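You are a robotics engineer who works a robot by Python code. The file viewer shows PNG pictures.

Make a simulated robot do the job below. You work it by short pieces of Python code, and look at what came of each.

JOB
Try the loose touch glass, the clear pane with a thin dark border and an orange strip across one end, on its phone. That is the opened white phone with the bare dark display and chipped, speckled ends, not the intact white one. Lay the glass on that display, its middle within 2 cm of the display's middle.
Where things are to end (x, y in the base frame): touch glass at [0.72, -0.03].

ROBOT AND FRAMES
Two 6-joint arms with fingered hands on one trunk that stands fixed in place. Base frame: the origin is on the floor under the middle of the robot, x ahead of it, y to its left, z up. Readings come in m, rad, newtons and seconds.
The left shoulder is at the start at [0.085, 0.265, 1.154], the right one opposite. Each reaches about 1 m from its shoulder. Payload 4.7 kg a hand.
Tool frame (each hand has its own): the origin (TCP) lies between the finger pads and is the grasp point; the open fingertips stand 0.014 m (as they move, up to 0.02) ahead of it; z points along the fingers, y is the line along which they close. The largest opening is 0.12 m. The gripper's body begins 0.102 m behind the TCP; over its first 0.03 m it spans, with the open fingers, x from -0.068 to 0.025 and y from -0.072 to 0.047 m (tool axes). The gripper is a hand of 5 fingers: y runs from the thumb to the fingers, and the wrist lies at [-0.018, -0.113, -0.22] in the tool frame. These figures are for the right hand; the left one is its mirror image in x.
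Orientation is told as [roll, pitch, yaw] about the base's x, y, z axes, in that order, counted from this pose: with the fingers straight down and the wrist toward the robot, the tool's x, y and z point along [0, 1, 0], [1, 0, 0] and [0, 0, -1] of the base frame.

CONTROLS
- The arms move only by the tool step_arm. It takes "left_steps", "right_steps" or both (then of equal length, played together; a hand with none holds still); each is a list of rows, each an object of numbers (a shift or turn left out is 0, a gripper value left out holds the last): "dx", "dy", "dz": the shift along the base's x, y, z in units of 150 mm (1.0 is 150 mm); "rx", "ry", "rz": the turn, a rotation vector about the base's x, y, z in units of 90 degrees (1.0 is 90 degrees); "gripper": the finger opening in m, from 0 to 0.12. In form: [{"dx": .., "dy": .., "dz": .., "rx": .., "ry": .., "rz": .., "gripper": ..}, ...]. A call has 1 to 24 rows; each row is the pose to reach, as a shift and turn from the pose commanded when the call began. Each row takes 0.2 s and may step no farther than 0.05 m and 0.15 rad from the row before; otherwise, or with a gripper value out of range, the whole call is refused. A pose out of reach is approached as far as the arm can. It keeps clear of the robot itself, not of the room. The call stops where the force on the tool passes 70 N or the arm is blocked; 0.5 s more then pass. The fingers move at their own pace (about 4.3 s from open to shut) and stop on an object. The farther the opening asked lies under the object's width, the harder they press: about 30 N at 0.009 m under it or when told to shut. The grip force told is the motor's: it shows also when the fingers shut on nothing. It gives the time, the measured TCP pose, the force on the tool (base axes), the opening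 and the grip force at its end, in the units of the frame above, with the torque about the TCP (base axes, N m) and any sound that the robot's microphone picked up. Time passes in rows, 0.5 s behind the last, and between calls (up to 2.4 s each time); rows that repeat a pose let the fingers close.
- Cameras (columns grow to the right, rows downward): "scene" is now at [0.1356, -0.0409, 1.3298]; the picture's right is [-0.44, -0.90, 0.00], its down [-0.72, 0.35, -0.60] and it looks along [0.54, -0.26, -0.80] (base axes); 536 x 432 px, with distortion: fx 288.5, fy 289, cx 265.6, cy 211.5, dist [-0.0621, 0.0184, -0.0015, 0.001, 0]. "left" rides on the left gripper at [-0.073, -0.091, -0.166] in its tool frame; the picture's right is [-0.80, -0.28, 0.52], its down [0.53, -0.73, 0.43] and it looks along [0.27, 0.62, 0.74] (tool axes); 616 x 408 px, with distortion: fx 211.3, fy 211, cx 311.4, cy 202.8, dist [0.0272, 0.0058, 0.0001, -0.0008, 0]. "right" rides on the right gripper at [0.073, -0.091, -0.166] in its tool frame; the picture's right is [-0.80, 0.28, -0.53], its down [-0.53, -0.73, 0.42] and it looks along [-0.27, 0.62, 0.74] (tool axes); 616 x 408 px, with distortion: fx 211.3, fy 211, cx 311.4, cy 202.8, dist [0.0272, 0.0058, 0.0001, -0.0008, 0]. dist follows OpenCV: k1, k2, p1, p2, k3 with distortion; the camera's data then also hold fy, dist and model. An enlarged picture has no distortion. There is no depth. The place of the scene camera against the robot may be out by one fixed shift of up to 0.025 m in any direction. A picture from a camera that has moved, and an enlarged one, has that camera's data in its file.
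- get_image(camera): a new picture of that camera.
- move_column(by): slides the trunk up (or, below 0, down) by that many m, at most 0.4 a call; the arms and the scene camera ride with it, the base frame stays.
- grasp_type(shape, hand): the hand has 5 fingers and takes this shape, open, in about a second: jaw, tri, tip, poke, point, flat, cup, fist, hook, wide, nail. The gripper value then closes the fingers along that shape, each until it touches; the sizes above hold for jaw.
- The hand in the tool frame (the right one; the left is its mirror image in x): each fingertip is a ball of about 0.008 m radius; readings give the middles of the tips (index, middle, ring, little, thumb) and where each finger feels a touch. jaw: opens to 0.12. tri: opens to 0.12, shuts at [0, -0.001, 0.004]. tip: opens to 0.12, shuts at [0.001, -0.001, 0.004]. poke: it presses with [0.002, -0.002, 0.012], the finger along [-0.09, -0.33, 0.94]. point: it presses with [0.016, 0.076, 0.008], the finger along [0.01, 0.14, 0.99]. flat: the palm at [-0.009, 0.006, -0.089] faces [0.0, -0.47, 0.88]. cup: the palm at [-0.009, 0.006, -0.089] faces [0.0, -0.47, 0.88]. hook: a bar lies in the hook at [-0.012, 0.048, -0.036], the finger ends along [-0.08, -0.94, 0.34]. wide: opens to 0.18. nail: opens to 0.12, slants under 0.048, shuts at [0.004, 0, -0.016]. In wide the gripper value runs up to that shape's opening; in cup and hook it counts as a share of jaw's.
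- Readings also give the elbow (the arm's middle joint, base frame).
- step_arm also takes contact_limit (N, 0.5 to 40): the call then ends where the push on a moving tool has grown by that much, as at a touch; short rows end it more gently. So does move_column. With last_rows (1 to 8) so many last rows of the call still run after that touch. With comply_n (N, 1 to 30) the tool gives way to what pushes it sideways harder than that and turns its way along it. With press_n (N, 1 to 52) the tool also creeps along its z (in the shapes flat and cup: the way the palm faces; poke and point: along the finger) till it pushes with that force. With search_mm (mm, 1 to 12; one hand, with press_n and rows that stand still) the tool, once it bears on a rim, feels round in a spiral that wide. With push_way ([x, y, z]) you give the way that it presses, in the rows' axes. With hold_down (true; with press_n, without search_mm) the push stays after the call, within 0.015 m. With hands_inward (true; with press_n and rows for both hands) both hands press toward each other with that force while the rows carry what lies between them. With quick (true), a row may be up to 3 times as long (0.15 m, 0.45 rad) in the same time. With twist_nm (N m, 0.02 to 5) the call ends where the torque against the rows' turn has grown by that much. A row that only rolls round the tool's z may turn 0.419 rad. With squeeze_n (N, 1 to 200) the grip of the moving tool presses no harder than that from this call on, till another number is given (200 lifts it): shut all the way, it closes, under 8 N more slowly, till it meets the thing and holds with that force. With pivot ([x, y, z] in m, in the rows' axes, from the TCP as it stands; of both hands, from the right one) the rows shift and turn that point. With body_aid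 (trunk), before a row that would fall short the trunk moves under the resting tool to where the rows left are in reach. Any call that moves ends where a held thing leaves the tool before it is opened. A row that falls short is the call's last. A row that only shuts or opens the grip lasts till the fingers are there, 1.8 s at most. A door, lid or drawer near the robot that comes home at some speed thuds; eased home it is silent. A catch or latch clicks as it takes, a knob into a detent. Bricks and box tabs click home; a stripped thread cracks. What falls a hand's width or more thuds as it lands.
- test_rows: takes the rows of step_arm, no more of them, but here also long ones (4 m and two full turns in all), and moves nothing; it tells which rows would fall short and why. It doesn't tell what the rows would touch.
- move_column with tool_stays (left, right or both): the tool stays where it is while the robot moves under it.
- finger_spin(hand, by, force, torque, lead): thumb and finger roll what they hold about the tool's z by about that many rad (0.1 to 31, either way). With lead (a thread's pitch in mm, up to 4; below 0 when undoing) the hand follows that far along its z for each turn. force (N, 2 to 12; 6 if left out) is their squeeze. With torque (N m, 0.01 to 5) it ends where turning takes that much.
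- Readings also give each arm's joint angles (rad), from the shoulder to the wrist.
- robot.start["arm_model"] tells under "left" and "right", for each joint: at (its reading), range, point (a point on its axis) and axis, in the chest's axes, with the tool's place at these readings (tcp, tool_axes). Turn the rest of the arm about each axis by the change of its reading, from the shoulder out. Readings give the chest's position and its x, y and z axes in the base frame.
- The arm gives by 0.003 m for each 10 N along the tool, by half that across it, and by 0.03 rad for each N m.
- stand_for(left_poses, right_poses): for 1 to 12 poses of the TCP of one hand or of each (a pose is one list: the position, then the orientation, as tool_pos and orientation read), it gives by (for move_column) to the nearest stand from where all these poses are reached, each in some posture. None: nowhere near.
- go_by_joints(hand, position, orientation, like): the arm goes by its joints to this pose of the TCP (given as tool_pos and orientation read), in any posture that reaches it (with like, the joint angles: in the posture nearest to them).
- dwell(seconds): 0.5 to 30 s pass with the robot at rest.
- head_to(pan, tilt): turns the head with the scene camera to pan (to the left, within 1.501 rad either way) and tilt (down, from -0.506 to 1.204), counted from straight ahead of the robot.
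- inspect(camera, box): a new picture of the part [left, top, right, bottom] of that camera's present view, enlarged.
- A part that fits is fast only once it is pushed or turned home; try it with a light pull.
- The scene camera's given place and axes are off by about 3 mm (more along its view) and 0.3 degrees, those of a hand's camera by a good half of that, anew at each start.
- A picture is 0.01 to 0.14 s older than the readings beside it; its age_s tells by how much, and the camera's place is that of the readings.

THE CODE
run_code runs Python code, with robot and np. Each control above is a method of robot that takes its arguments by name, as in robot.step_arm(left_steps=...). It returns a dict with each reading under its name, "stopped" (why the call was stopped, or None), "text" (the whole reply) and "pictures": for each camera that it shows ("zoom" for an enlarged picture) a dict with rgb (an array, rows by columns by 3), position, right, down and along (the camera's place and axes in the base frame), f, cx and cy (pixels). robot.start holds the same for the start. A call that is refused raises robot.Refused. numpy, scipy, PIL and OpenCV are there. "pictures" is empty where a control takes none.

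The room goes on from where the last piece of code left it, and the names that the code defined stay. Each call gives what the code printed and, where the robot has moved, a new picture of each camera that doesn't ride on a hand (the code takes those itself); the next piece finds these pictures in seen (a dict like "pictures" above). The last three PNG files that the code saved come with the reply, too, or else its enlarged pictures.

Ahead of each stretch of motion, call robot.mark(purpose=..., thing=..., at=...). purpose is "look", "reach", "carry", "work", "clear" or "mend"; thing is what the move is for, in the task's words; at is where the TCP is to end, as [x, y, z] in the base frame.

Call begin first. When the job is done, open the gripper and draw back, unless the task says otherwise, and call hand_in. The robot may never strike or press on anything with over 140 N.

Request:
begin()

```text
The code runs in /workdir/runs/start0.
t: 0.0
left_tool_pos: [0.6925, 0.1526, 0.8891]
left_orientation: [0.001, 0.001, 0.001]
left_wrist_force: [-0.4, 0.0, 0.9]
left_ft_torque: [0.01, 0.01, 0.01]
left_width: 0.1197
left_gripper_force: 0.2
left_shape: jaw
left_fingertips: [[-0.007, 0.0685, 0.0037], [0.0139, 0.0686, 0.0049], [0.0336, 0.0688, 0.0], [0.0515, 0.0665, -0.0219], [-0.0002, -0.0693, 0.0025]]
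left_joint angles: [0.744, 0.012, 0.0, 1.894, -0.054, -1.963, 0.185]
left_elbow: [0.3866, 0.2325, 0.8504]
right_tool_pos: [0.5574, -0.4171, 1.0053]
right_orientation: [0.001, 0.002, 0.0]
right_wrist_force: [-0.2, -0.1, 1.1]
right_ft_torque: [0.0, 0.02, -0.01]
right_width: 0.1196
right_gripper_force: 0.0
right_shape: jaw
right_fingertips: [[0.0072, 0.0675, 0.0039], [-0.0131, 0.0677, 0.0052], [-0.0331, 0.0696, 0.0009], [-0.0508, 0.0673, -0.0222], [0.0008, -0.0691, 0.003]]
right_joint angles: [0.588, 1.096, 0.0, 2.224, 1.084, -1.819, 0.733]
right_elbow: [0.2736, -0.6255, 1.0229]
trunk travel left (down, up): [-0.625, 0.315]
chest position: [0.0055, -0.0027, 1.1488]
chest axes: [[1.0, -0.0002, -0.0042], [0.0002, 1.0, 0.0016], [0.0042, -0.0016, 1.0]]
head pan, tilt: [-0.45, 0.927]
at 0 s; pictures: scene
```

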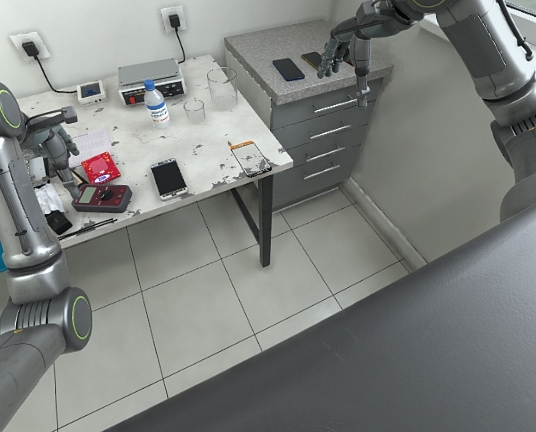

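```python
import pprint
print(robot.start.keys())
s=robot.start['pictures']['scene']
print({k:v for k,v in s.items() if k!='rgb'})
pprint.pprint(robot.start['arm_model'])
z1=robot.inspect(camera='scene',box=[205,120,305,200])
z2=robot.inspect(camera='scene',box=[125,140,215,212])
z3=robot.inspect(camera='scene',box=[0,30,320,290])
print(z1['text'])
print({k:v for k,v in z1['pictures']['zoom'].items() if k!='rgb'})
```

```text
dict_keys(['stopped', 'text', 't', 'left_tool_pos', 'left_orientation', 'left_wrist_force', 'left_ft_torque', 'left_width', 'left_gripper_force', 'left_shape', 'left_fingertips', 'left_joint angles', 'left_elbow', 'right_tool_pos', 'right_orientation', 'right_wrist_force', 'right_ft_torque', 'right_width', 'right_gripper_force', 'right_shape', 'right_fingertips', 'right_joint angles', 'right_elbow', 'trunk travel left (down, up)', 'chest position', 'chest axes', 'head pan, tilt', 'pictures', 'arm_model'])
{'position': array([ 0.1356, -0.0409,  1.3298]), 'right': array([-4.353e-01, -9.003e-01,  3.000e-04]), 'down': array([-0.7226,  0.3491, -0.5966]), 'along': array([ 0.537 , -0.2599, -0.8025]), 'f': 288.5, 'cx': 265.6, 'cy': 211.5, 'fy': 289.0, 'dist': array([-0.0621,  0.0184, -0.0015,  0.001 ,  0.    ]), 'model': 'radial', 'age_s': 0.031}
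{'left': {'at': [0.74351, 0.01152, 0.0, 1.89316, -0.05358, -1.96315, 0.18518],
          'axis': [[0.0012, -0.9558, -0.294],
                   [0.7334, -0.199, 0.65],
                   [0.0, 0.0, 0.0],
                   [-0.1923, -0.9779, -0.0824],
                   [-0.489, 0.1683, -0.8559],
                   [-0.1464, -0.9831, -0.1096],
                   [-0.6076, 0.0019, 0.7942]],
          'point': [[0.0652, 0.1931, 0.0003],
                    [0.0803, 0.267, 0.0059],
                    [0.1638, 0.2587, -0.0909],
                    [0.3825, 0.233, -0.2956],
                    [0.461, 0.2114, -0.2228],
                    [0.5695, 0.1741, -0.0331],
                    [0.6029, 0.174, -0.0768]],
          'range': [[-1.15192, 2.96706],
                    [-0.40143, 2.56563],
                    [0.0, 0.0],
                    [0.03491, 2.51327],
                    [-2.86234, 2.86234],
                    [-2.00713, 2.00713],
                    [-3.00197, 3.00197]],
          'slides': [False, False, False, False, False, False, False],
          'tcp': [0.6845, 0.1557, -0.2525],
          'tool_axes': [[0.0002, 1.0, -0.0023],
                        [1.0, -0.0002, 0.0073],
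                        [0.0073, -0.0023, -1.0]]},
 'right': {'at': [0.5873, 1.09676, 0.0, 2.22355, 1.08385, -1.81828, 0.73356],
           'axis': [[-0.0012, -0.9549, 0.2971],
                    [-0.8302, -0.1646, -0.5326],
                    [0.0, 0.0, 0.0],
                    [-0.3995, -0.4907, 0.7744],
                    [0.4233, 0.6505, 0.6306],
                    [0.5317, -0.7419, 0.4084],
                    [0.6074, -0.002, -0.7944]],
           'point': [[0.0652, -0.1894, 0.0009],
                     [0.0776, -0.2638, 0.0047],
                     [0.1274, -0.3734, -0.0391],
                     [0.2705, -0.6238, -0.1239],
                     [0.341, -0.5747, -0.0565],
                     [0.4348, -0.4305, 0.0834],
                     [0.4682, -0.4306, 0.0397]],
           'range': [[-1.15192, 2.96706],
                     [-0.40143, 2.56563],
                     [0.0, 0.0],
                     [0.03491, 2.51327],
                     [-2.86234, 2.86234],
                     [-2.00713, 2.00713],
                     [-3.00197, 3.00197]],
           'slides': [False, False, False, False, False, False, False],
           'tcp': [0.5498, -0.4132, -0.1362],
           'tool_axes': [[0.0002, 1.0, -0.0023],
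                         [1.0, -0.0002, 0.0071],
                         [0.0071, -0.0023, -1.0]]}}
5.32 times; it has an f, cx and cy of its own
{'position': array([ 0.1356, -0.0409,  1.3298]), 'right': array([-4.353e-01, -9.003e-01,  3.000e-04]), 'down': array([-0.7226,  0.3491, -0.5966]), 'along': array([ 0.537 , -0.2599, -0.8025]), 'f': 1534.5, 'cx': 325.2, 'cy': 492.2, 'age_s': 0.031}
at 0 s; pictures: 002_zoom.png, 003_zoom.png, 004_zoom.png
```

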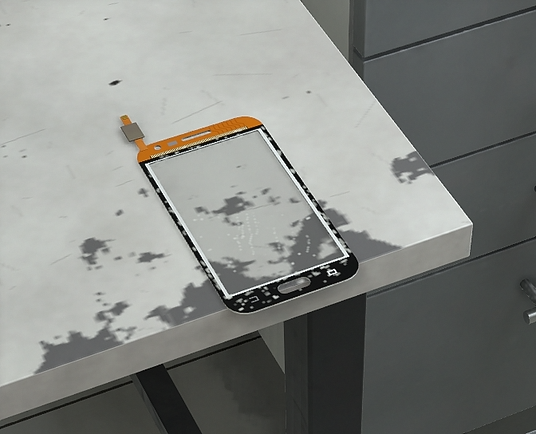

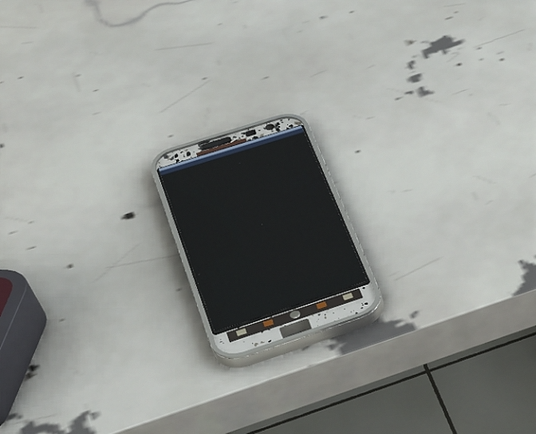

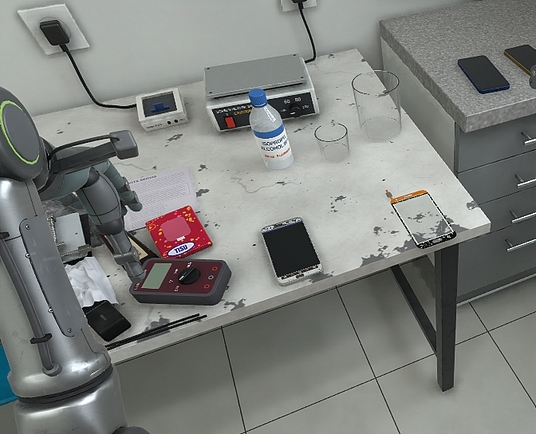

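```python
from PIL import Image
import cv2
L=robot.get_image(camera='left')['pictures']['left']
R=robot.get_image(camera='right')['pictures']['right']
for c in (L,R): print({k:v for k,v in c.items() if k!='rgb'})
Image.fromarray(L['rgb']).resize((1232,816),Image.LANCZOS).save('L.png')
Image.fromarray(R['rgb']).resize((1232,816),Image.LANCZOS).save('R.png')
Image.fromarray(s['rgb']).resize((1072,864),Image.LANCZOS).save('S.png')
```

```text
{'position': array([0.5996, 0.0794, 1.0558]), 'right': array([-0.2794, -0.8038, -0.5251]), 'down': array([-0.7325,  0.532 , -0.4247]), 'along': array([ 0.6207,  0.2661, -0.7375]), 'f': 211.3, 'cx': 311.4, 'cy': 202.8, 'fy': 211.0, 'dist': array([ 0.0272,  0.0058,  0.0001, -0.0008,  0.    ]), 'model': 'radial', 'age_s': 0.021}
{'position': array([ 0.4682, -0.3434,  1.1714]), 'right': array([ 0.2797, -0.8048,  0.5235]), 'down': array([-0.7331, -0.5311, -0.4249]), 'along': array([ 0.6201, -0.2649, -0.7385]), 'f': 211.3, 'cx': 311.4, 'cy': 202.8, 'fy': 211.0, 'dist': array([ 0.0272,  0.0058,  0.0001, -0.0008,  0.    ]), 'model': 'radial', 'age_s': 0.025}
at 0 s; pictures: L.png, R.png, S.png
```

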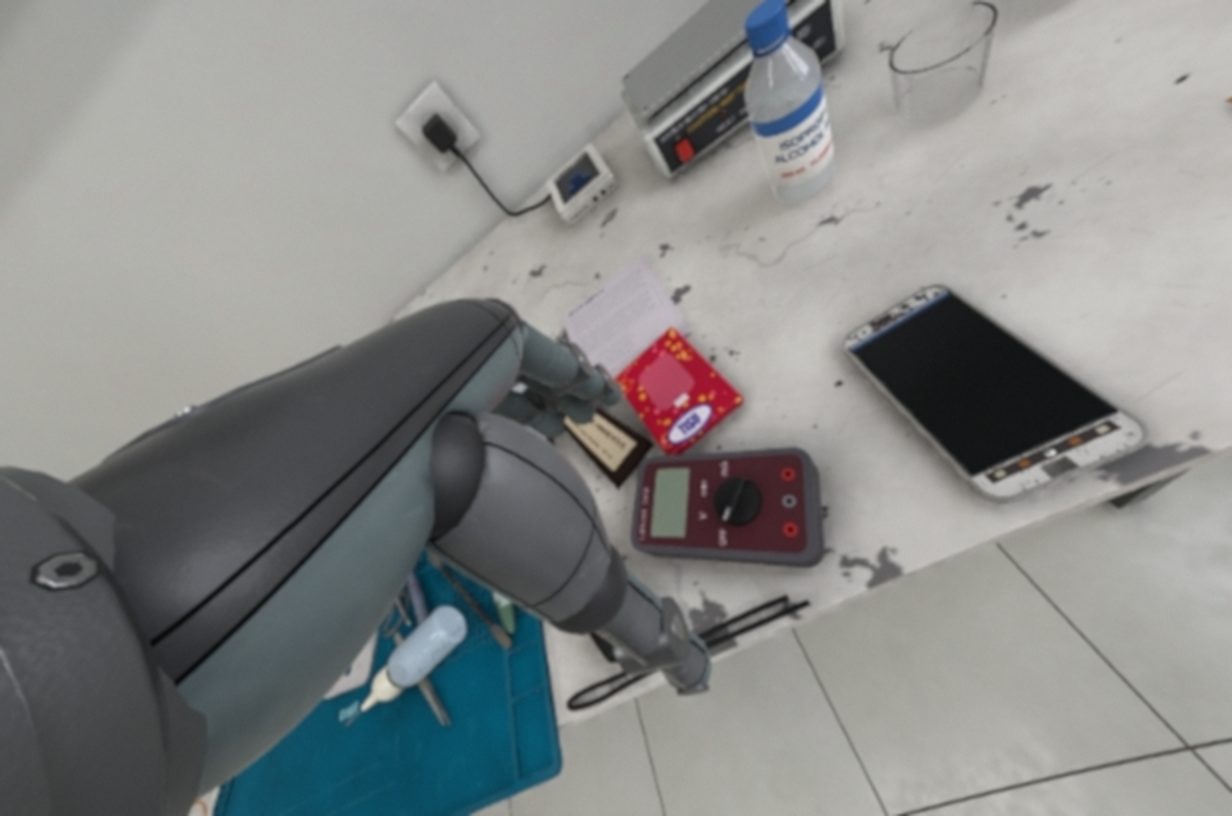

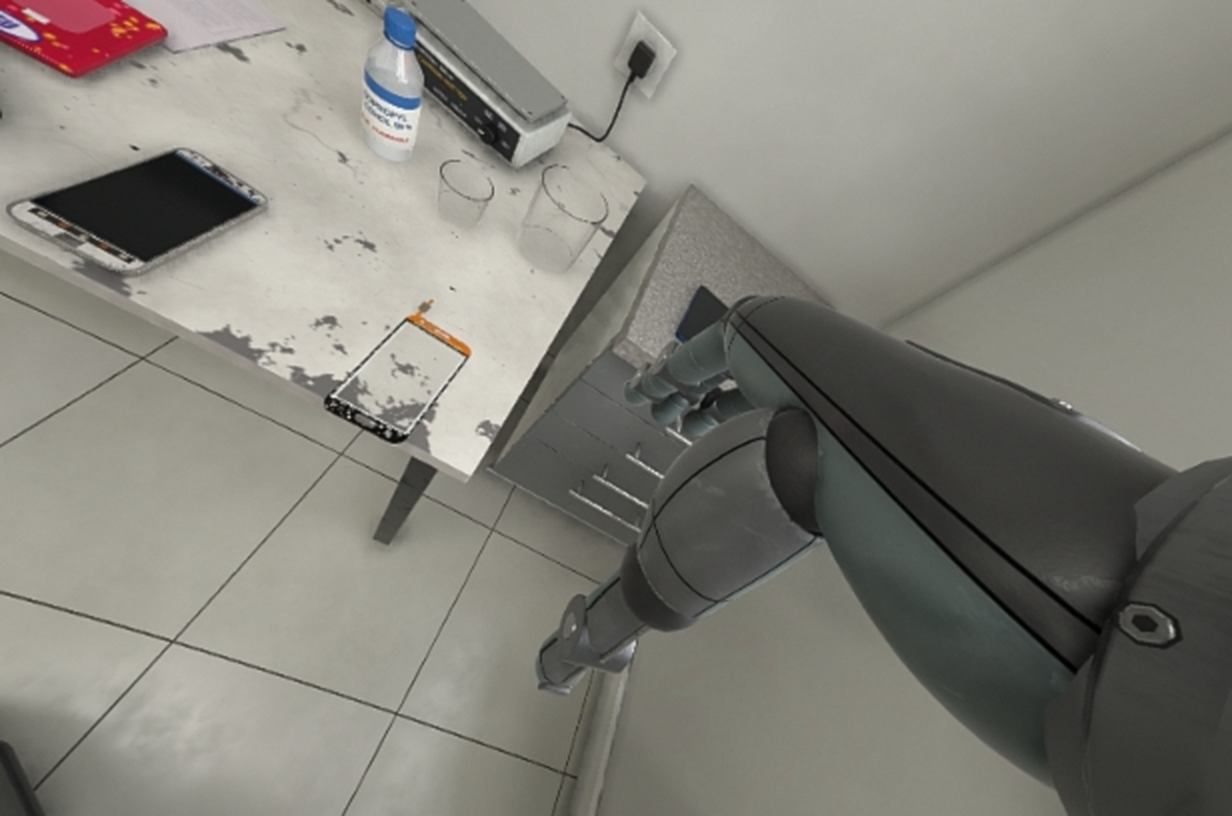

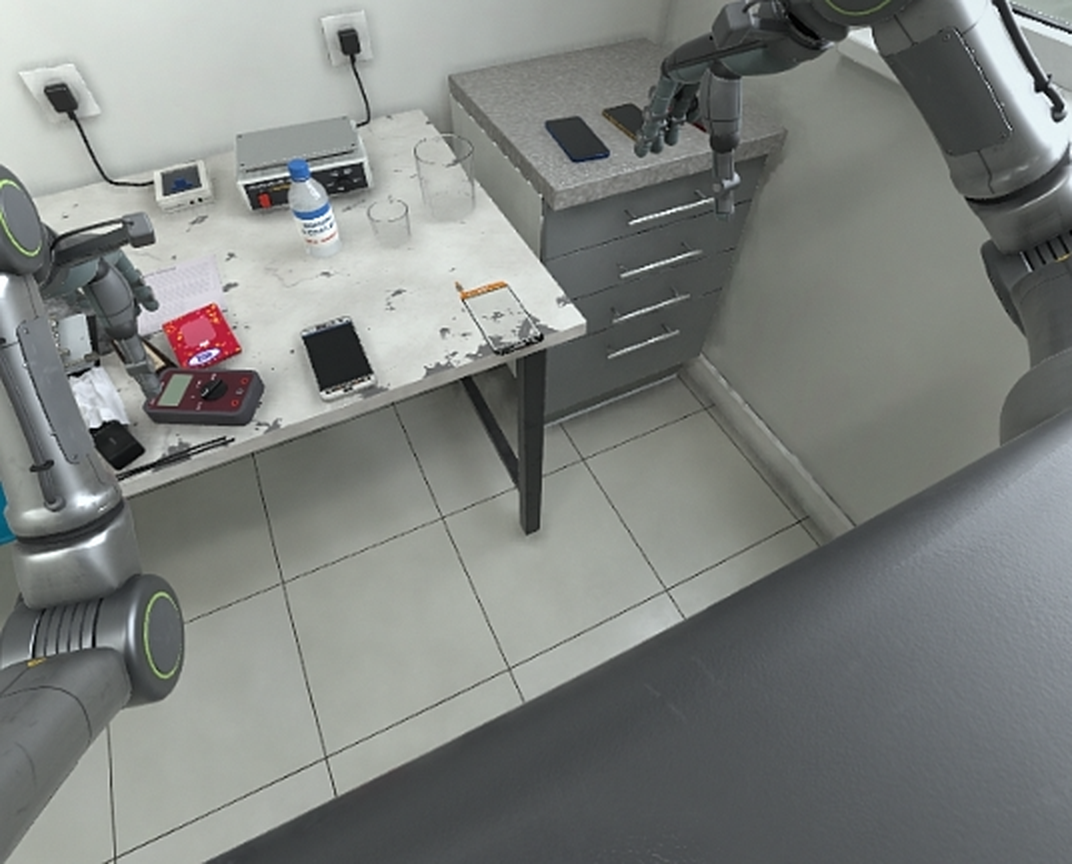

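```python
zr1=robot.inspect(camera='right',box=[140,140,270,245])['pictures']['zoom']
zr2=robot.inspect(camera='right',box=[0,55,150,155])['pictures']['zoom']
zl2=robot.inspect(camera='left',box=[405,130,595,260])['pictures']['zoom']
zs1=z1['pictures']['zoom']; zs2=z2['pictures']['zoom']
def up(c,name,k=2):
    im=Image.fromarray(c['rgb']); im.resize((im.width*k,im.height*k),Image.LANCZOS).save(name)
up(zr1,'a.png');up(zr2,'b.png');up(zl2,'c.png')
for c in (zr1,zr2,zl2): print(c['rgb'].shape,{k:v for k,v in c.items() if k!='rgb'})
```

```text
(411, 616, 3) {'position': array([ 0.4682, -0.3434,  1.1714]), 'right': array([ 0.2797, -0.8048,  0.5235]), 'down': array([-0.7331, -0.5311, -0.4249]), 'along': array([ 0.6201, -0.2649, -0.7385]), 'f': 828.0, 'cx': 717.4, 'cy': 245.5, 'age_s': 0.025}
(411, 616, 3) {'position': array([ 0.4682, -0.3434,  1.1714]), 'right': array([ 0.2797, -0.8048,  0.5235]), 'down': array([-0.7331, -0.5311, -0.4249]), 'along': array([ 0.6201, -0.2649, -0.7385]), 'f': 880.2, 'cx': 1234.9, 'cy': 596.2, 'age_s': 0.025}
(411, 616, 3) {'position': array([0.5996, 0.0794, 1.0558]), 'right': array([-0.2794, -0.8038, -0.5251]), 'down': array([-0.7325,  0.532 , -0.4247]), 'along': array([ 0.6207,  0.2661, -0.7375]), 'f': 672.0, 'cx': -266.6, 'cy': 229.8, 'age_s': 0.021}
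at 0 s; pictures: a.png, b.png, c.png
```

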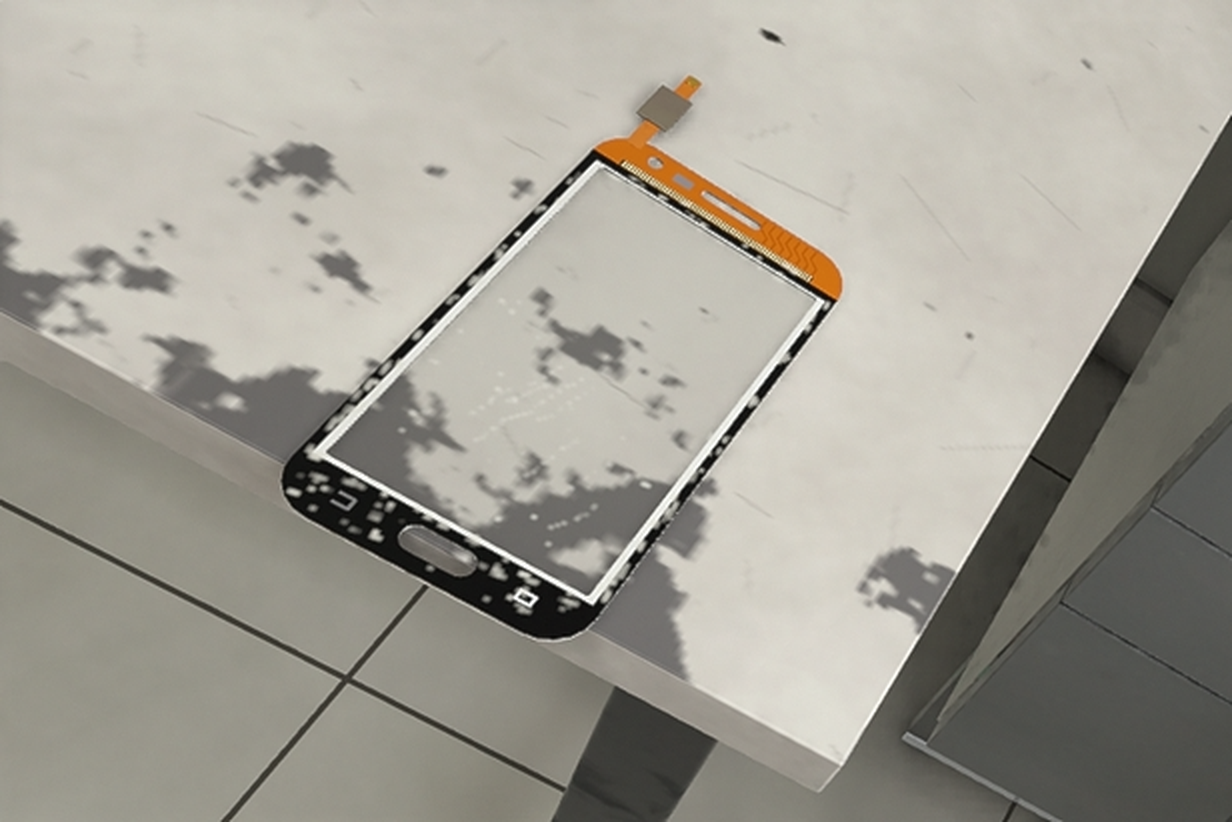

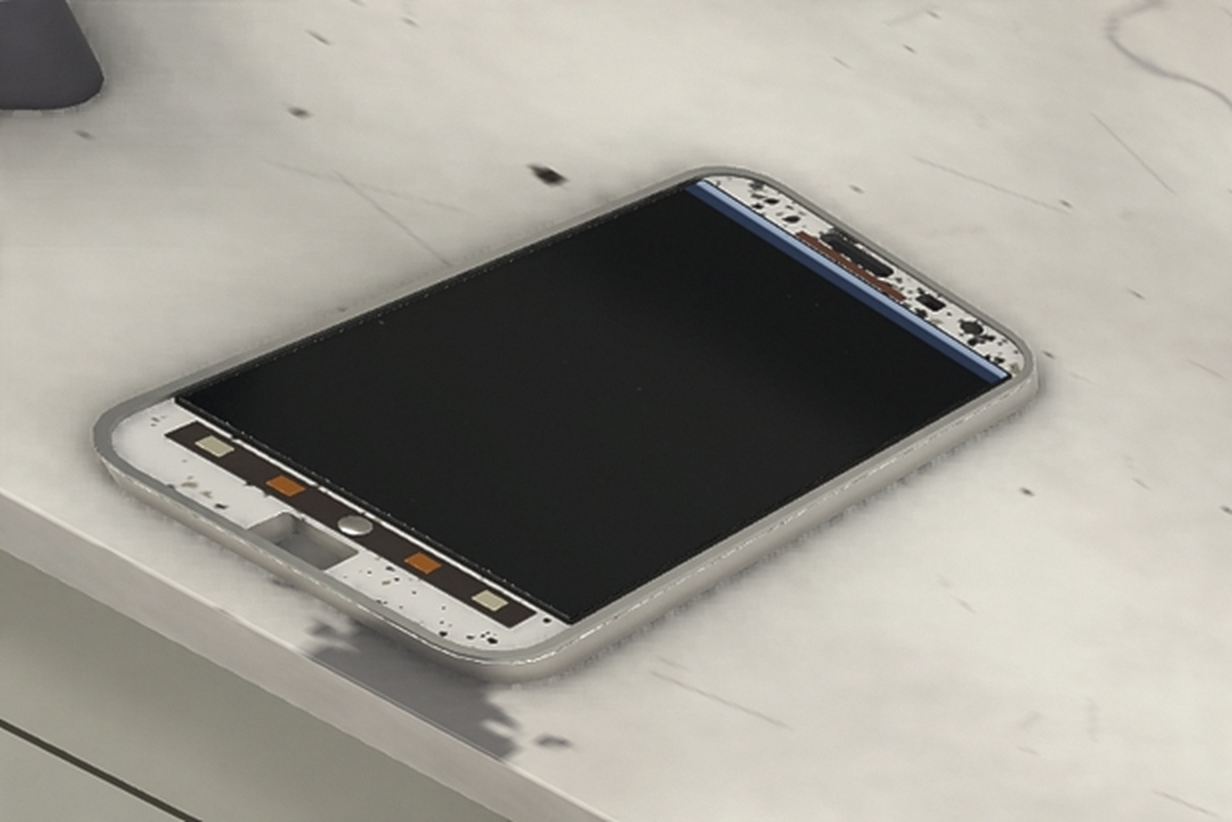

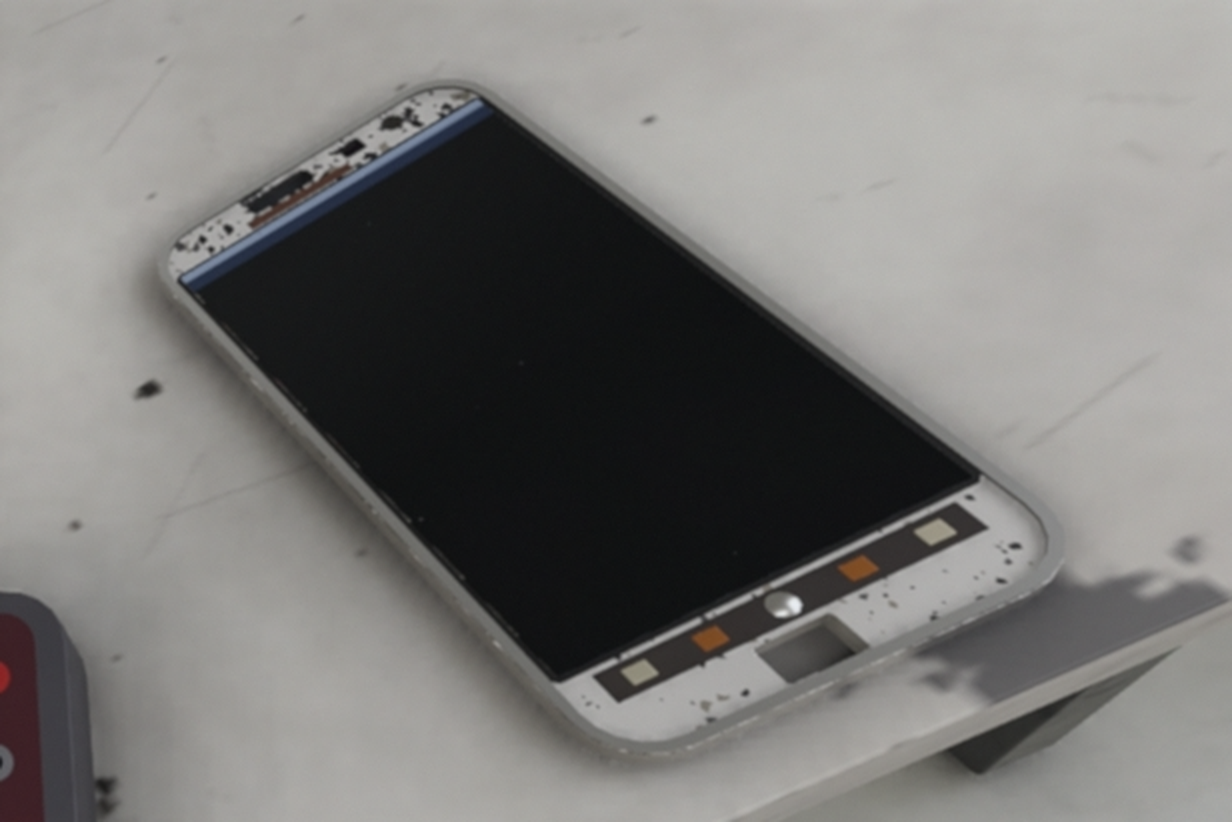

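```python
np.set_printoptions(precision=4,suppress=True)
def ray(c,u,v,k=1):
    u=(u+0.5)/k-0.5; v=(v+0.5)/k-0.5
    if 'dist' in c:
        K=np.array([[c['f'],0,c['cx']],[0,c['fy'],c['cy']],[0,0,1]])
        x,y=cv2.undistortPoints(np.array([[[u,v]]],float),K,np.array(c['dist'])).ravel()
    else: x=(u-c['cx'])/c['f']; y=(v-c['cy'])/c['f']
    d=c['right']*x+c['down']*y+c['along']; return np.array(c['position']),d/np.linalg.norm(d)
def tri(*rs):
    A=np.zeros((3,3));b=np.zeros(3)
    for o,d in rs:
        M=np.eye(3)-np.outer(d,d);A+=M;b+=M@o
    p=np.linalg.solve(A,b)
    return p,[round(float(np.linalg.norm(np.cross(p-o,d))),4) for o,d in rs]
def onz(r,z):
    o,d=r; return o+d*(z-o[2])/d[2]
def proj(c,p,k=1):
    q=np.array(p)-c['position']; x=q@c['right']/(q@c['along']); y=q@c['down']/(q@c['along'])
    if 'dist' in c:
        K=np.array([[c['f'],0,c['cx']],[0,c['fy'],c['cy']],[0,0,1]])
        uv=cv2.projectPoints(np.array([[x,y,1.]]),np.zeros(3),np.zeros(3),K,np.array(c['dist']))[0].ravel()
    else: uv=np.array([c['f']*x+c['cx'],c['f']*y+c['cy']])
    return (uv+0.5)*k-0.5
F={'spot':((547,175),(148,389),(128,215)),
'spot2':((297,112),(75,525),(72,265)),
'spot3':((1027,492),(648,120),(358,151)),
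'spot4':((552,742),(1187,548),(406,305)),
'home':((355,525),(783,604),(295,314)),
'or1':((285,486),(710,638),(268,322)),
'or2':((422,563),(858,568),(322,305)),
'w1':((214,446),(639,671),(241,331)),
'w2':((489,600),(935,531),(348,297)),
'dNL':((176,400),(556,681),(213,334)),
'dNR':((572,622),(980,480),(369,283)),
'dFL':((700,180),(180,279),(158,168)),
'dFR':((1010,376),(484,99),(302,125)),
'dot':((639,389),(521,363),(262,227))}
P={}
for n,(a,b,c) in F.items():
    p,e=tri(ray(zr2,*a,2),ray(zl2,*b,2)); P[n]=p
    p3,e3=tri(ray(zr2,*a,2),ray(zl2,*b,2),ray(zs2,*c))
    print(n,p,e,p3,e3,onz(ray(zs2,*c),p[2])-p)
up(zs1,'a.png')
```

```text
spot [0.7639 0.0258 0.7448] [0.0001, 0.0001] [0.7622 0.0212 0.7557] [0.0051, 0.0071, 0.0096] [ 0.0233 -0.007   0.    ]
spot2 [0.7432 0.057  0.7447] [0.0002, 0.0002] [0.741  0.0511 0.757 ] [0.0053, 0.0074, 0.0094] [ 0.0229 -0.0078  0.    ]
spot3 [ 0.7596 -0.0844  0.7449] [0.0002, 0.0002] [ 0.7593 -0.0873  0.7533] [0.0044, 0.007, 0.0099] [ 0.022  -0.0089  0.    ]
spot4 [ 0.6464 -0.0778  0.7454] [0.0003, 0.0003] [ 0.648  -0.0799  0.7571] [0.0066, 0.0079, 0.0112] [ 0.0269 -0.0067  0.    ]
home [ 0.663  -0.0293  0.7522] [0.0005, 0.0005] [ 0.6636 -0.0328  0.7618] [0.0046, 0.0072, 0.0092] [ 0.0208 -0.0078  0.    ]
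or1 [ 0.663  -0.0173  0.7522] [0.0004, 0.0004] [ 0.6636 -0.021   0.7624] [0.0049, 0.0072, 0.0093] [ 0.0215 -0.0077  0.    ]
or2 [ 0.663  -0.0414  0.7523] [0.0004, 0.0004] [ 0.6636 -0.0448  0.7617] [0.0045, 0.0072, 0.0093] [ 0.0207 -0.0082  0.    ]
w1 [ 0.663  -0.0052  0.7523] [0.0004, 0.0004] [ 0.6635 -0.0091  0.7627] [0.005, 0.0072, 0.0092] [ 0.0214 -0.0075  0.    ]
w2 [ 0.663  -0.0535  0.7525] [0.0004, 0.0004] [ 0.6637 -0.0566  0.7614] [0.0043, 0.007, 0.0091] [ 0.02   -0.0082  0.    ]
dNL [0.6676 0.0059 0.7518] [0.0005, 0.0005] [0.6679 0.002  0.7621] [0.005, 0.0069, 0.0088] [ 0.0211 -0.0068  0.    ]
dNR [ 0.6676 -0.0644  0.752 ] [0.0008, 0.0008] [ 0.6683 -0.0674  0.7608] [0.0039, 0.0072, 0.0091] [ 0.02   -0.0083  0.    ]
dFL [0.7807 0.0059 0.752 ] [0.0001, 0.0001] [0.7791 0.0017 0.7622] [0.005, 0.0072, 0.01] [ 0.0239 -0.0076  0.    ]
dFR [ 0.7802 -0.0648  0.7526] [0.0005, 0.0005] [ 0.7797 -0.0676  0.761 ] [0.0042, 0.007, 0.0098] [ 0.0227 -0.0079  0.    ]
dot [ 0.7233 -0.0299  0.7523] [0.0003, 0.0003] [ 0.723  -0.0332  0.761 ] [0.0042, 0.0066, 0.0089] [ 0.0201 -0.0074  0.    ]
at 0 s; pictures: a.png
```

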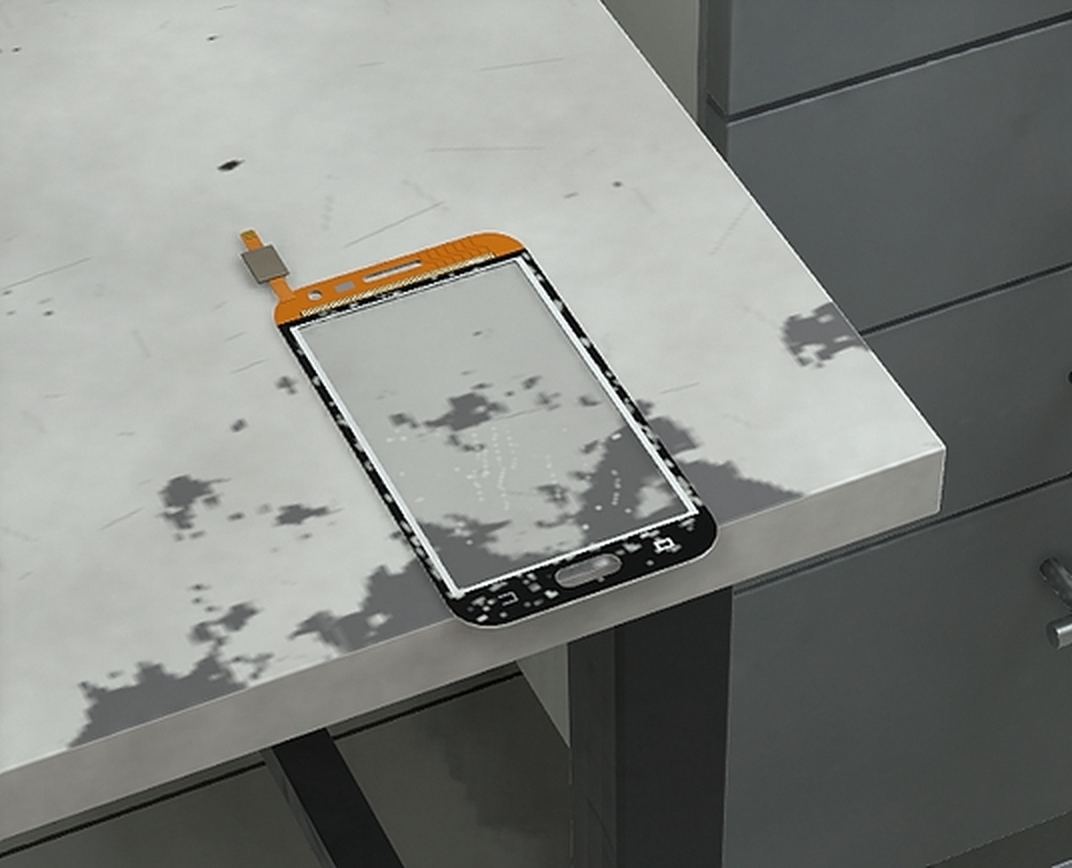

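```python
G={'inFL':((600,163),(291,327)),'inFR':((824,300),(523,257)),'inNR':((592,604),(699,514)),'inNL':((316,454),(455,597)),
'orL':((595,149),(276,324)),'orR':((838,302),(527,249)),'tabtip':((693,78),(247,232)),'chip':((665,108),(265,264)),
'home':((438,551),(588,570)),'corner':((842,765),(945,446)),'cornerlow':((820,792),(941,511)),'edgeL':((0,312),(0,775)),'spot':((770,36),(230,165)),
'nearmid':((420,582),(602,594)),'farmid':((738,189),(390,255)),'sideL':((290,462),(450,603)),'sideR':((598,620),(712,517)),'edgeR':((592,628),(718,522)),'edgeGL':((284,465),(458,617))}
for n,(a,b) in G.items():
    p=onz(ray(zr1,*a,2),0.746); q=onz(ray(zs1,*b,2),0.746); print(n,p,q-p)
# scene offset fit
from scipy.optimize import least_squares
from scipy.spatial.transform import Rotation as Rot
obs=[(P[n],ray(zs2,*F[n][2])) for n in F if n not in('spot4',)]+[(onz(ray(zr1,*G[n][0],2),0.745),ray(zs1,*G[n][1],2)) for n in ('corner','spot')]
def res(x): return np.concatenate([np.cross(p-o-x[:3],Rot.from_rotvec(x[3:]).apply(d)) for p,(o,d) in obs]+[x[3:]*0.1])
r=least_squares(res,np.zeros(6));print(r.x,np.abs(r.fun).max()); SX=r.x
def sray(c,u,v,k=1):
    o,d=ray(c,u,v,k); return o+SX[:3],Rot.from_rotvec(SX[3:]).apply(d)
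for n in ('inFL','inFR','inNR','inNL','orL','orR','tabtip','chip','home','corner','cornerlow','spot'):
    print(n,tri(ray(zr1,*G[n][0],2),sray(zs1,*G[n][1],2)))
a=robot.inspect(camera='right',box=[150,180,225,230])['pictures']['zoom'];up(a,'a.png')
b=robot.inspect(camera='scene',box=[230,150,290,190])['pictures']['zoom'];up(b,'b.png')
c=robot.inspect(camera='scene',box=[0,130,90,260])['pictures']['zoom'];up(c,'c.png')
```

```text
inFL [ 0.7575 -0.2293  0.746 ] [ 0.021 -0.01   0.   ]
inFR [ 0.7582 -0.2983  0.746 ] [ 0.0191 -0.0121  0.    ]
inNR [ 0.6442 -0.2986  0.746 ] [ 0.0178 -0.0113  0.    ]
inNL [ 0.6441 -0.229   0.746 ] [ 0.0183 -0.0098  0.    ]
orL [ 0.7606 -0.2258  0.746 ] [ 0.0209 -0.0101  0.    ]
orR [ 0.7602 -0.3017  0.746 ] [ 0.0198 -0.0112  0.    ]
tabtip [ 0.8007 -0.2313  0.746 ] [ 0.0213 -0.0116  0.    ]
chip [ 0.7858 -0.2315  0.746 ] [ 0.0209 -0.011   0.    ]
home [ 0.6374 -0.2635  0.746 ] [ 0.0187 -0.0108  0.    ]
corner [ 0.6385 -0.3708  0.746 ] [ 0.0177 -0.011   0.    ]
cornerlow [ 0.6296 -0.3696  0.746 ] [0.0053 0.0009 0.    ]
edgeL [ 0.6379 -0.1615  0.746 ] [0.0179 0.0494 0.    ]
spot [ 0.8309 -0.2388  0.746 ] [ 0.0215 -0.0106  0.    ]
nearmid [ 0.6287 -0.265   0.746 ] [ 0.0179 -0.0089  0.    ]
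farmid [ 0.7753 -0.2609  0.746 ] [ 0.0194 -0.0154  0.    ]
sideL [ 0.6393 -0.2262  0.746 ] [ 0.0216 -0.0106  0.    ]
sideR [ 0.6414 -0.302   0.746 ] [ 0.0181 -0.0105  0.    ]
edgeR [ 0.6388 -0.302   0.746 ] [ 0.0183 -0.0111  0.    ]
edgeGL [ 0.638  -0.2257  0.746 ] [ 0.0175 -0.011   0.    ]
[-0.0116  0.0082 -0.006  -0.0036  0.0032  0.0032] 0.0011189516018040302
inFL (array([ 0.7582, -0.2289,  0.7452]), [0.0002, 0.0002])
inFR (array([ 0.7572, -0.2987,  0.7465]), [0.0006, 0.0006])
inNR (array([ 0.6439, -0.2989,  0.746 ]), [0.0004, 0.0004])
inNL (array([ 0.6442, -0.229 ,  0.7452]), [0.0002, 0.0002])
orL (array([ 0.7612, -0.2255,  0.7453]), [0.0001, 0.0001])
orR (array([ 0.7604, -0.3017,  0.7455]), [0.0002, 0.0002])
tabtip (array([ 0.7997, -0.2317,  0.747 ]), [0.0002, 0.0002])
chip (array([ 0.7855, -0.2316,  0.7461]), [0.0002, 0.0002])
home (array([ 0.6372, -0.2637,  0.7464]), [0.0001, 0.0001])
corner (array([ 0.6389, -0.3709,  0.7451]), [0.0, 0.0])
cornerlow (array([ 0.6388, -0.3714,  0.7208]), [0.0004, 0.0004])
spot (array([ 0.8315, -0.2387,  0.7452]), [0.0001, 0.0001])
at 0 s; pictures: a.png, b.png, c.png
```

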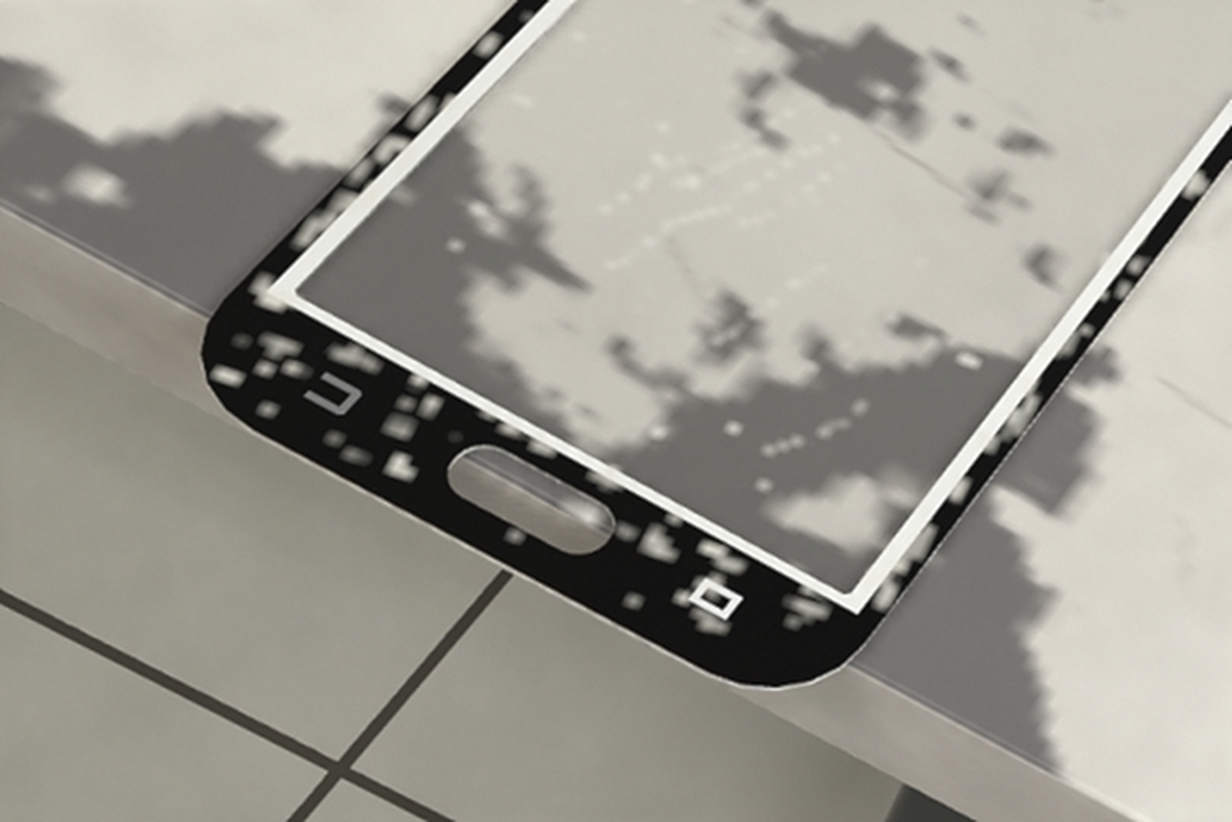

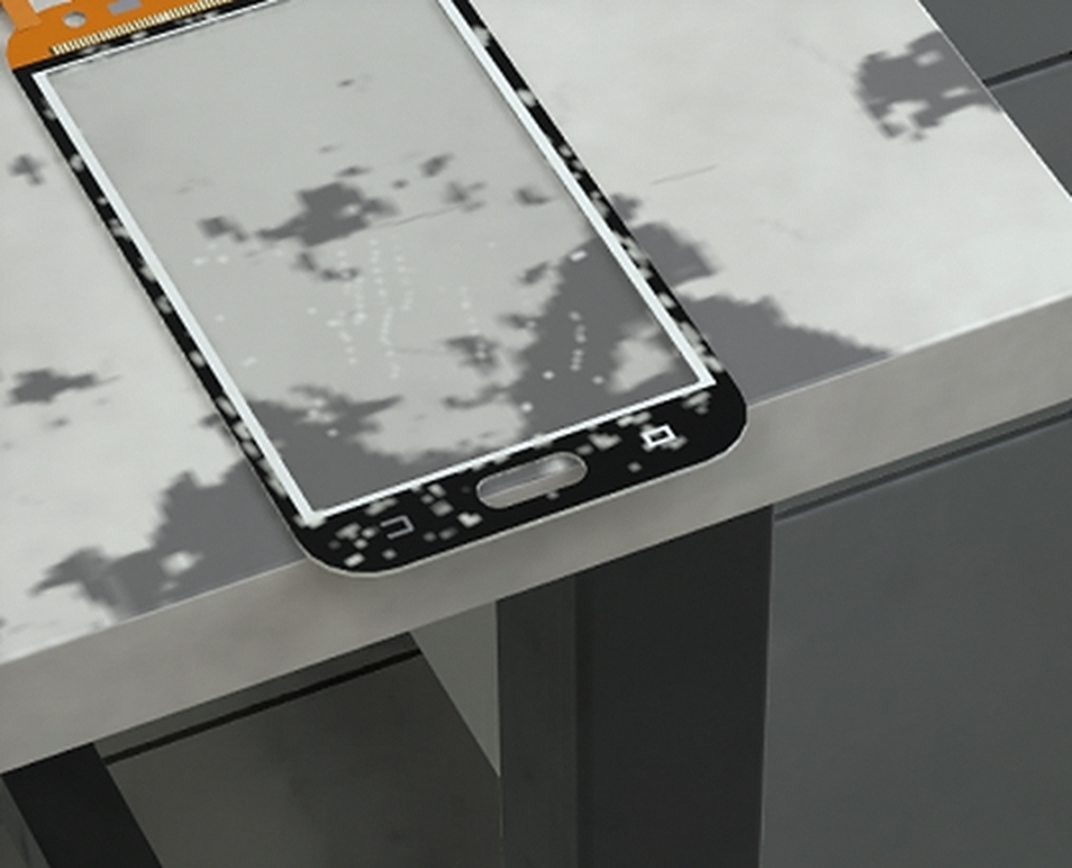

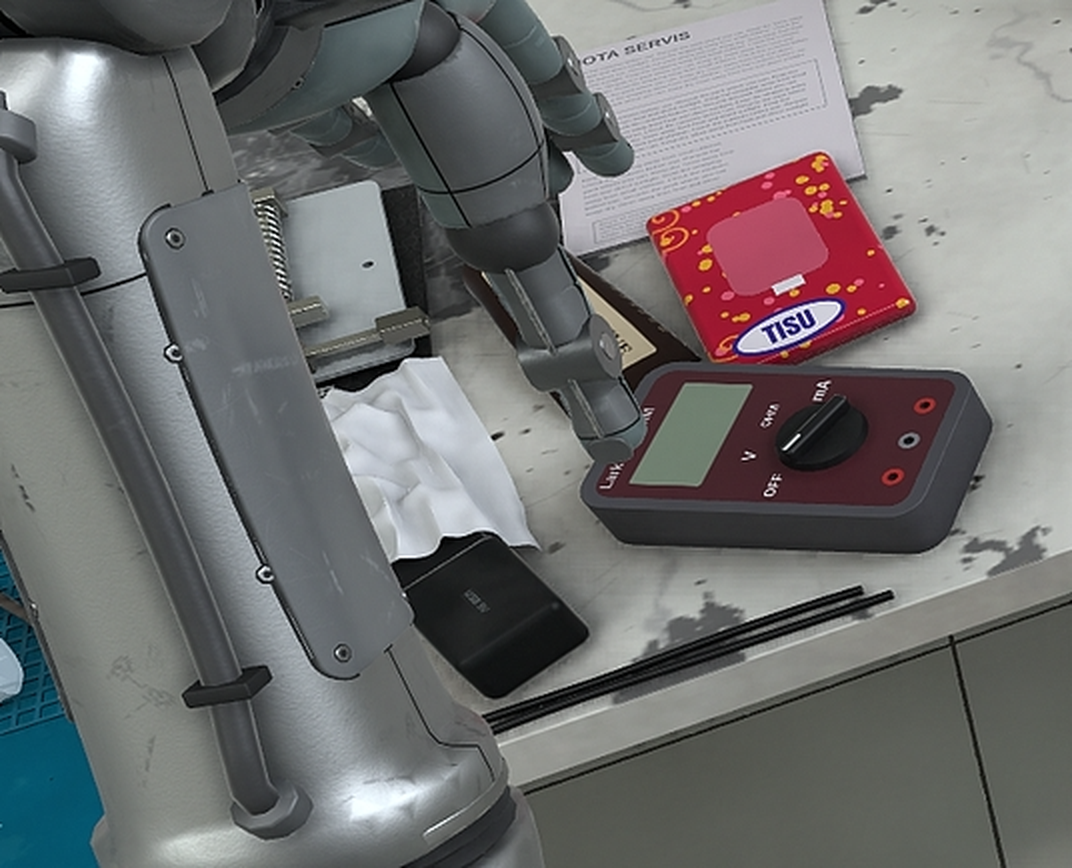

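```python
R0=np.array([[0,1,0],[1,0,0],[0,0,-1.]]).T
def Rof(rpy): return Rot.from_euler('xyz',rpy).as_matrix()@R0
M=robot.start['arm_model']['right']
cp=np.array(robot.start['chest position']);ca=np.array(robot.start['chest axes']).T
def fk(q,cp=cp,all=False):
    Rr=np.eye(3);t=np.zeros(3);pts=[]
    for i in range(7):
        p=np.array(M['point'][i]);pts.append(cp+ca@(Rr@p+t))
        a=np.array(M['axis'][i])
        if np.linalg.norm(a)<.5: continue
        Ri=Rot.from_rotvec(a/np.linalg.norm(a)*(q[i]-M['at'][i])).as_matrix()
        t=Rr@(p-Ri@p)+t;Rr=Rr@Ri
    p=cp+ca@(Rr@np.array(M['tcp'])+t);Rt=ca@Rr@np.array(M['tool_axes']).T
    return (p,Rt,pts) if all else (p,Rt)
idx=[0,1,3,4,5,6];rg=np.array(M['range'])
def ik(p,Rt,q0,cp=cp):
    def f(x):
        q=np.zeros(7);q[idx]=x;pp,RR=fk(q,cp)
        return np.r_[pp-p,0.3*Rot.from_matrix(RR@Rt.T).as_rotvec()]
    r=least_squares(f,np.clip(np.array(q0)[idx],rg[idx,0]+1e-4,rg[idx,1]-1e-4),bounds=(rg[idx,0],rg[idx,1]))
    q=np.zeros(7);q[idx]=r.x;return q,np.linalg.norm(r.fun)
q0=np.array(robot.start['right_joint angles']);print(fk(q0))
D=np.pi/180
way=[(np.array(robot.start['right_tool_pos']),0),(np.array([0.645,-0.261,0.75]),-60),(np.array([0.615,-0.261,0.7455]),-90),(np.array([0.615,-0.027,0.76]),-90)]
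q=q0
for (pa,aa),(pb,ab) in zip(way,way[1:]):
    for t in np.linspace(0,1,9)[1:]:
        p=pa+(pb-pa)*t;a=aa+(ab-aa)*t
        q,e=ik(p,Rof([0,a*D,0]),q);pts=fk(q,all=True)[2];print(p,round(a),q.round(2),round(e,4),pts[3].round(2),pts[5].round(2))
print(robot.stand_for(right_poses=[list(p)+[0,a*D,0] for p,a in way[1:]])['text'])
p0=way[0][0]
print(robot.test_rows(right_steps=[dict(dx=(p-p0)[0]/.15,dy=(p-p0)[1]/.15,dz=(p-p0)[2]/.15,ry=a/90) for p,a in way[1:]])['text'])
```

```text
(array([ 0.5546, -0.4154,  1.0097]), array([[-0.0008,  1.    ,  0.003 ],
       [ 1.    ,  0.0008, -0.0009],
       [-0.0009,  0.003 , -1.    ]]))
[ 0.5684 -0.3976  0.9734] -8 [ 0.49  0.99  0.    2.3   0.88 -1.73  0.71] 0.0 [ 0.26 -0.61  0.97] [ 0.43 -0.42  1.18]
[ 0.5793 -0.3781  0.9415] -15 [ 0.39  0.86  0.    2.36  0.65 -1.66  0.65] 0.0 [ 0.25 -0.58  0.91] [ 0.41 -0.4   1.12]
[ 0.5903 -0.3586  0.9096] -22 [ 0.29  0.69  0.    2.38  0.42 -1.53  0.54] 0.0 [ 0.22 -0.53  0.84] [ 0.4  -0.38  1.07]
[ 0.6012 -0.3391  0.8777] -30 [ 0.18  0.51  0.    2.36  0.23 -1.34  0.4 ] 0.0 [ 0.18 -0.47  0.79] [ 0.39 -0.36  1.01]
[ 0.6121 -0.3195  0.8457] -38 [ 0.08  0.33  0.    2.3   0.1  -1.07  0.27] 0.0 [ 0.14 -0.41  0.75] [ 0.39 -0.34  0.95]
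[ 0.6231 -0.3     0.8138] -45 [-0.    0.19  0.    2.19  0.04 -0.76  0.16] 0.0 [ 0.1  -0.35  0.73] [ 0.39 -0.32  0.89]
[ 0.6341 -0.2805  0.7819] -52 [-0.05  0.08  0.    2.04  0.03 -0.43  0.06] 0.0 [ 0.08 -0.3   0.72] [ 0.39 -0.3   0.83]
[ 0.645 -0.261  0.75 ] -60 [-0.07  0.01  0.    1.86  0.18 -0.1  -0.17] 0.0 [ 0.07 -0.27  0.72] [ 0.4  -0.28  0.76]
[ 0.6412 -0.261   0.7494] -64 [-0.08  0.01  0.    1.82  2.15 -0.03 -2.14] 0.0 [ 0.07 -0.27  0.72] [ 0.39 -0.28  0.75]
[ 0.6375 -0.261   0.7489] -68 [-0.09  0.01  0.    1.79  2.86 -0.12 -2.85] 0.0037 [ 0.06 -0.27  0.72] [ 0.39 -0.28  0.73]
[ 0.6338 -0.261   0.7483] -71 [-0.1   0.01  0.    1.77  2.86 -0.21 -2.85] 0.0131 [ 0.06 -0.27  0.72] [ 0.39 -0.28  0.72]
[ 0.63   -0.261   0.7478] -75 [-0.11  0.01  0.    1.75  2.86 -0.29 -2.86] 0.0228 [ 0.05 -0.27  0.72] [ 0.38 -0.28  0.71]
[ 0.6262 -0.261   0.7472] -79 [-0.12  0.01  0.    1.72  2.86 -0.37 -2.87] 0.0325 [ 0.05 -0.27  0.72] [ 0.38 -0.28  0.7 ]
[ 0.6225 -0.261   0.7466] -82 [-0.12  0.01  0.    1.7   2.86 -0.45 -2.88] 0.0422 [ 0.05 -0.27  0.72] [ 0.38 -0.28  0.69]
[ 0.6188 -0.261   0.7461] -86 [-0.13  0.    0.    1.67  2.86 -0.53 -2.89] 0.0518 [ 0.05 -0.27  0.72] [ 0.37 -0.28  0.68]
[ 0.615  -0.261   0.7455] -90 [-0.13  0.    0.    1.65  2.86 -0.61 -2.91] 0.0613 [ 0.05 -0.27  0.72] [ 0.37 -0.28  0.67]
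[ 0.615  -0.2318  0.7473] -90 [-0.12 -0.06  0.    1.62  2.86 -0.65 -2.96] 0.0478 [ 0.05 -0.24  0.72] [ 0.37 -0.25  0.67]
[ 0.615  -0.2025  0.7491] -90 [-0.11 -0.12  0.    1.58  2.86 -0.69 -3.  ] 0.0353 [ 0.06 -0.22  0.72] [ 0.38 -0.23  0.66]
[ 0.615  -0.1733  0.7509] -90 [-0.1  -0.15  0.    1.54  2.86 -0.73 -3.  ] 0.0274 [ 0.06 -0.2   0.73] [ 0.38 -0.21  0.66]
[ 0.615  -0.144   0.7528] -90 [-0.09 -0.21  0.    1.53  2.83 -0.75 -3.  ] 0.0277 [ 0.07 -0.18  0.73] [ 0.39 -0.18  0.66]
[ 0.615  -0.1147  0.7546] -90 [-0.1  -0.27  0.    1.52  2.76 -0.75 -3.  ] 0.0295 [ 0.07 -0.16  0.74] [ 0.38 -0.15  0.66]
[ 0.615  -0.0855  0.7564] -90 [-0.1  -0.33  0.    1.52  2.7  -0.75 -3.  ] 0.032 [ 0.06 -0.13  0.74] [ 0.38 -0.12  0.66]
[ 0.615  -0.0562  0.7582] -90 [-0.11 -0.38  0.    1.51  2.64 -0.76 -3.  ] 0.0353 [ 0.06 -0.11  0.75] [ 0.38 -0.1   0.67]
[ 0.615 -0.027  0.76 ] -90 [-0.09 -0.4   0.    1.47  2.62 -0.79 -3.  ] 0.0411 [ 0.07 -0.1   0.75] [ 0.39 -0.08  0.67]
by: None
right hand would fall short: row 2, 3 (row 2: the arm can't take that pose from this posture; short by 0.029 m and 0.489 rad; no clear posture reaches the last pose from here; with body_aid the robot looks for a place from which the rows are in reach)
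right fingertips at the last pose, as now bent (base frame): [[0.619, -0.018, 0.829], [0.62, -0.038, 0.829], [0.615, -0.058, 0.83], [0.593, -0.076, 0.828], [0.618, -0.025, 0.692]]
at 0 s; pictures: scene
```

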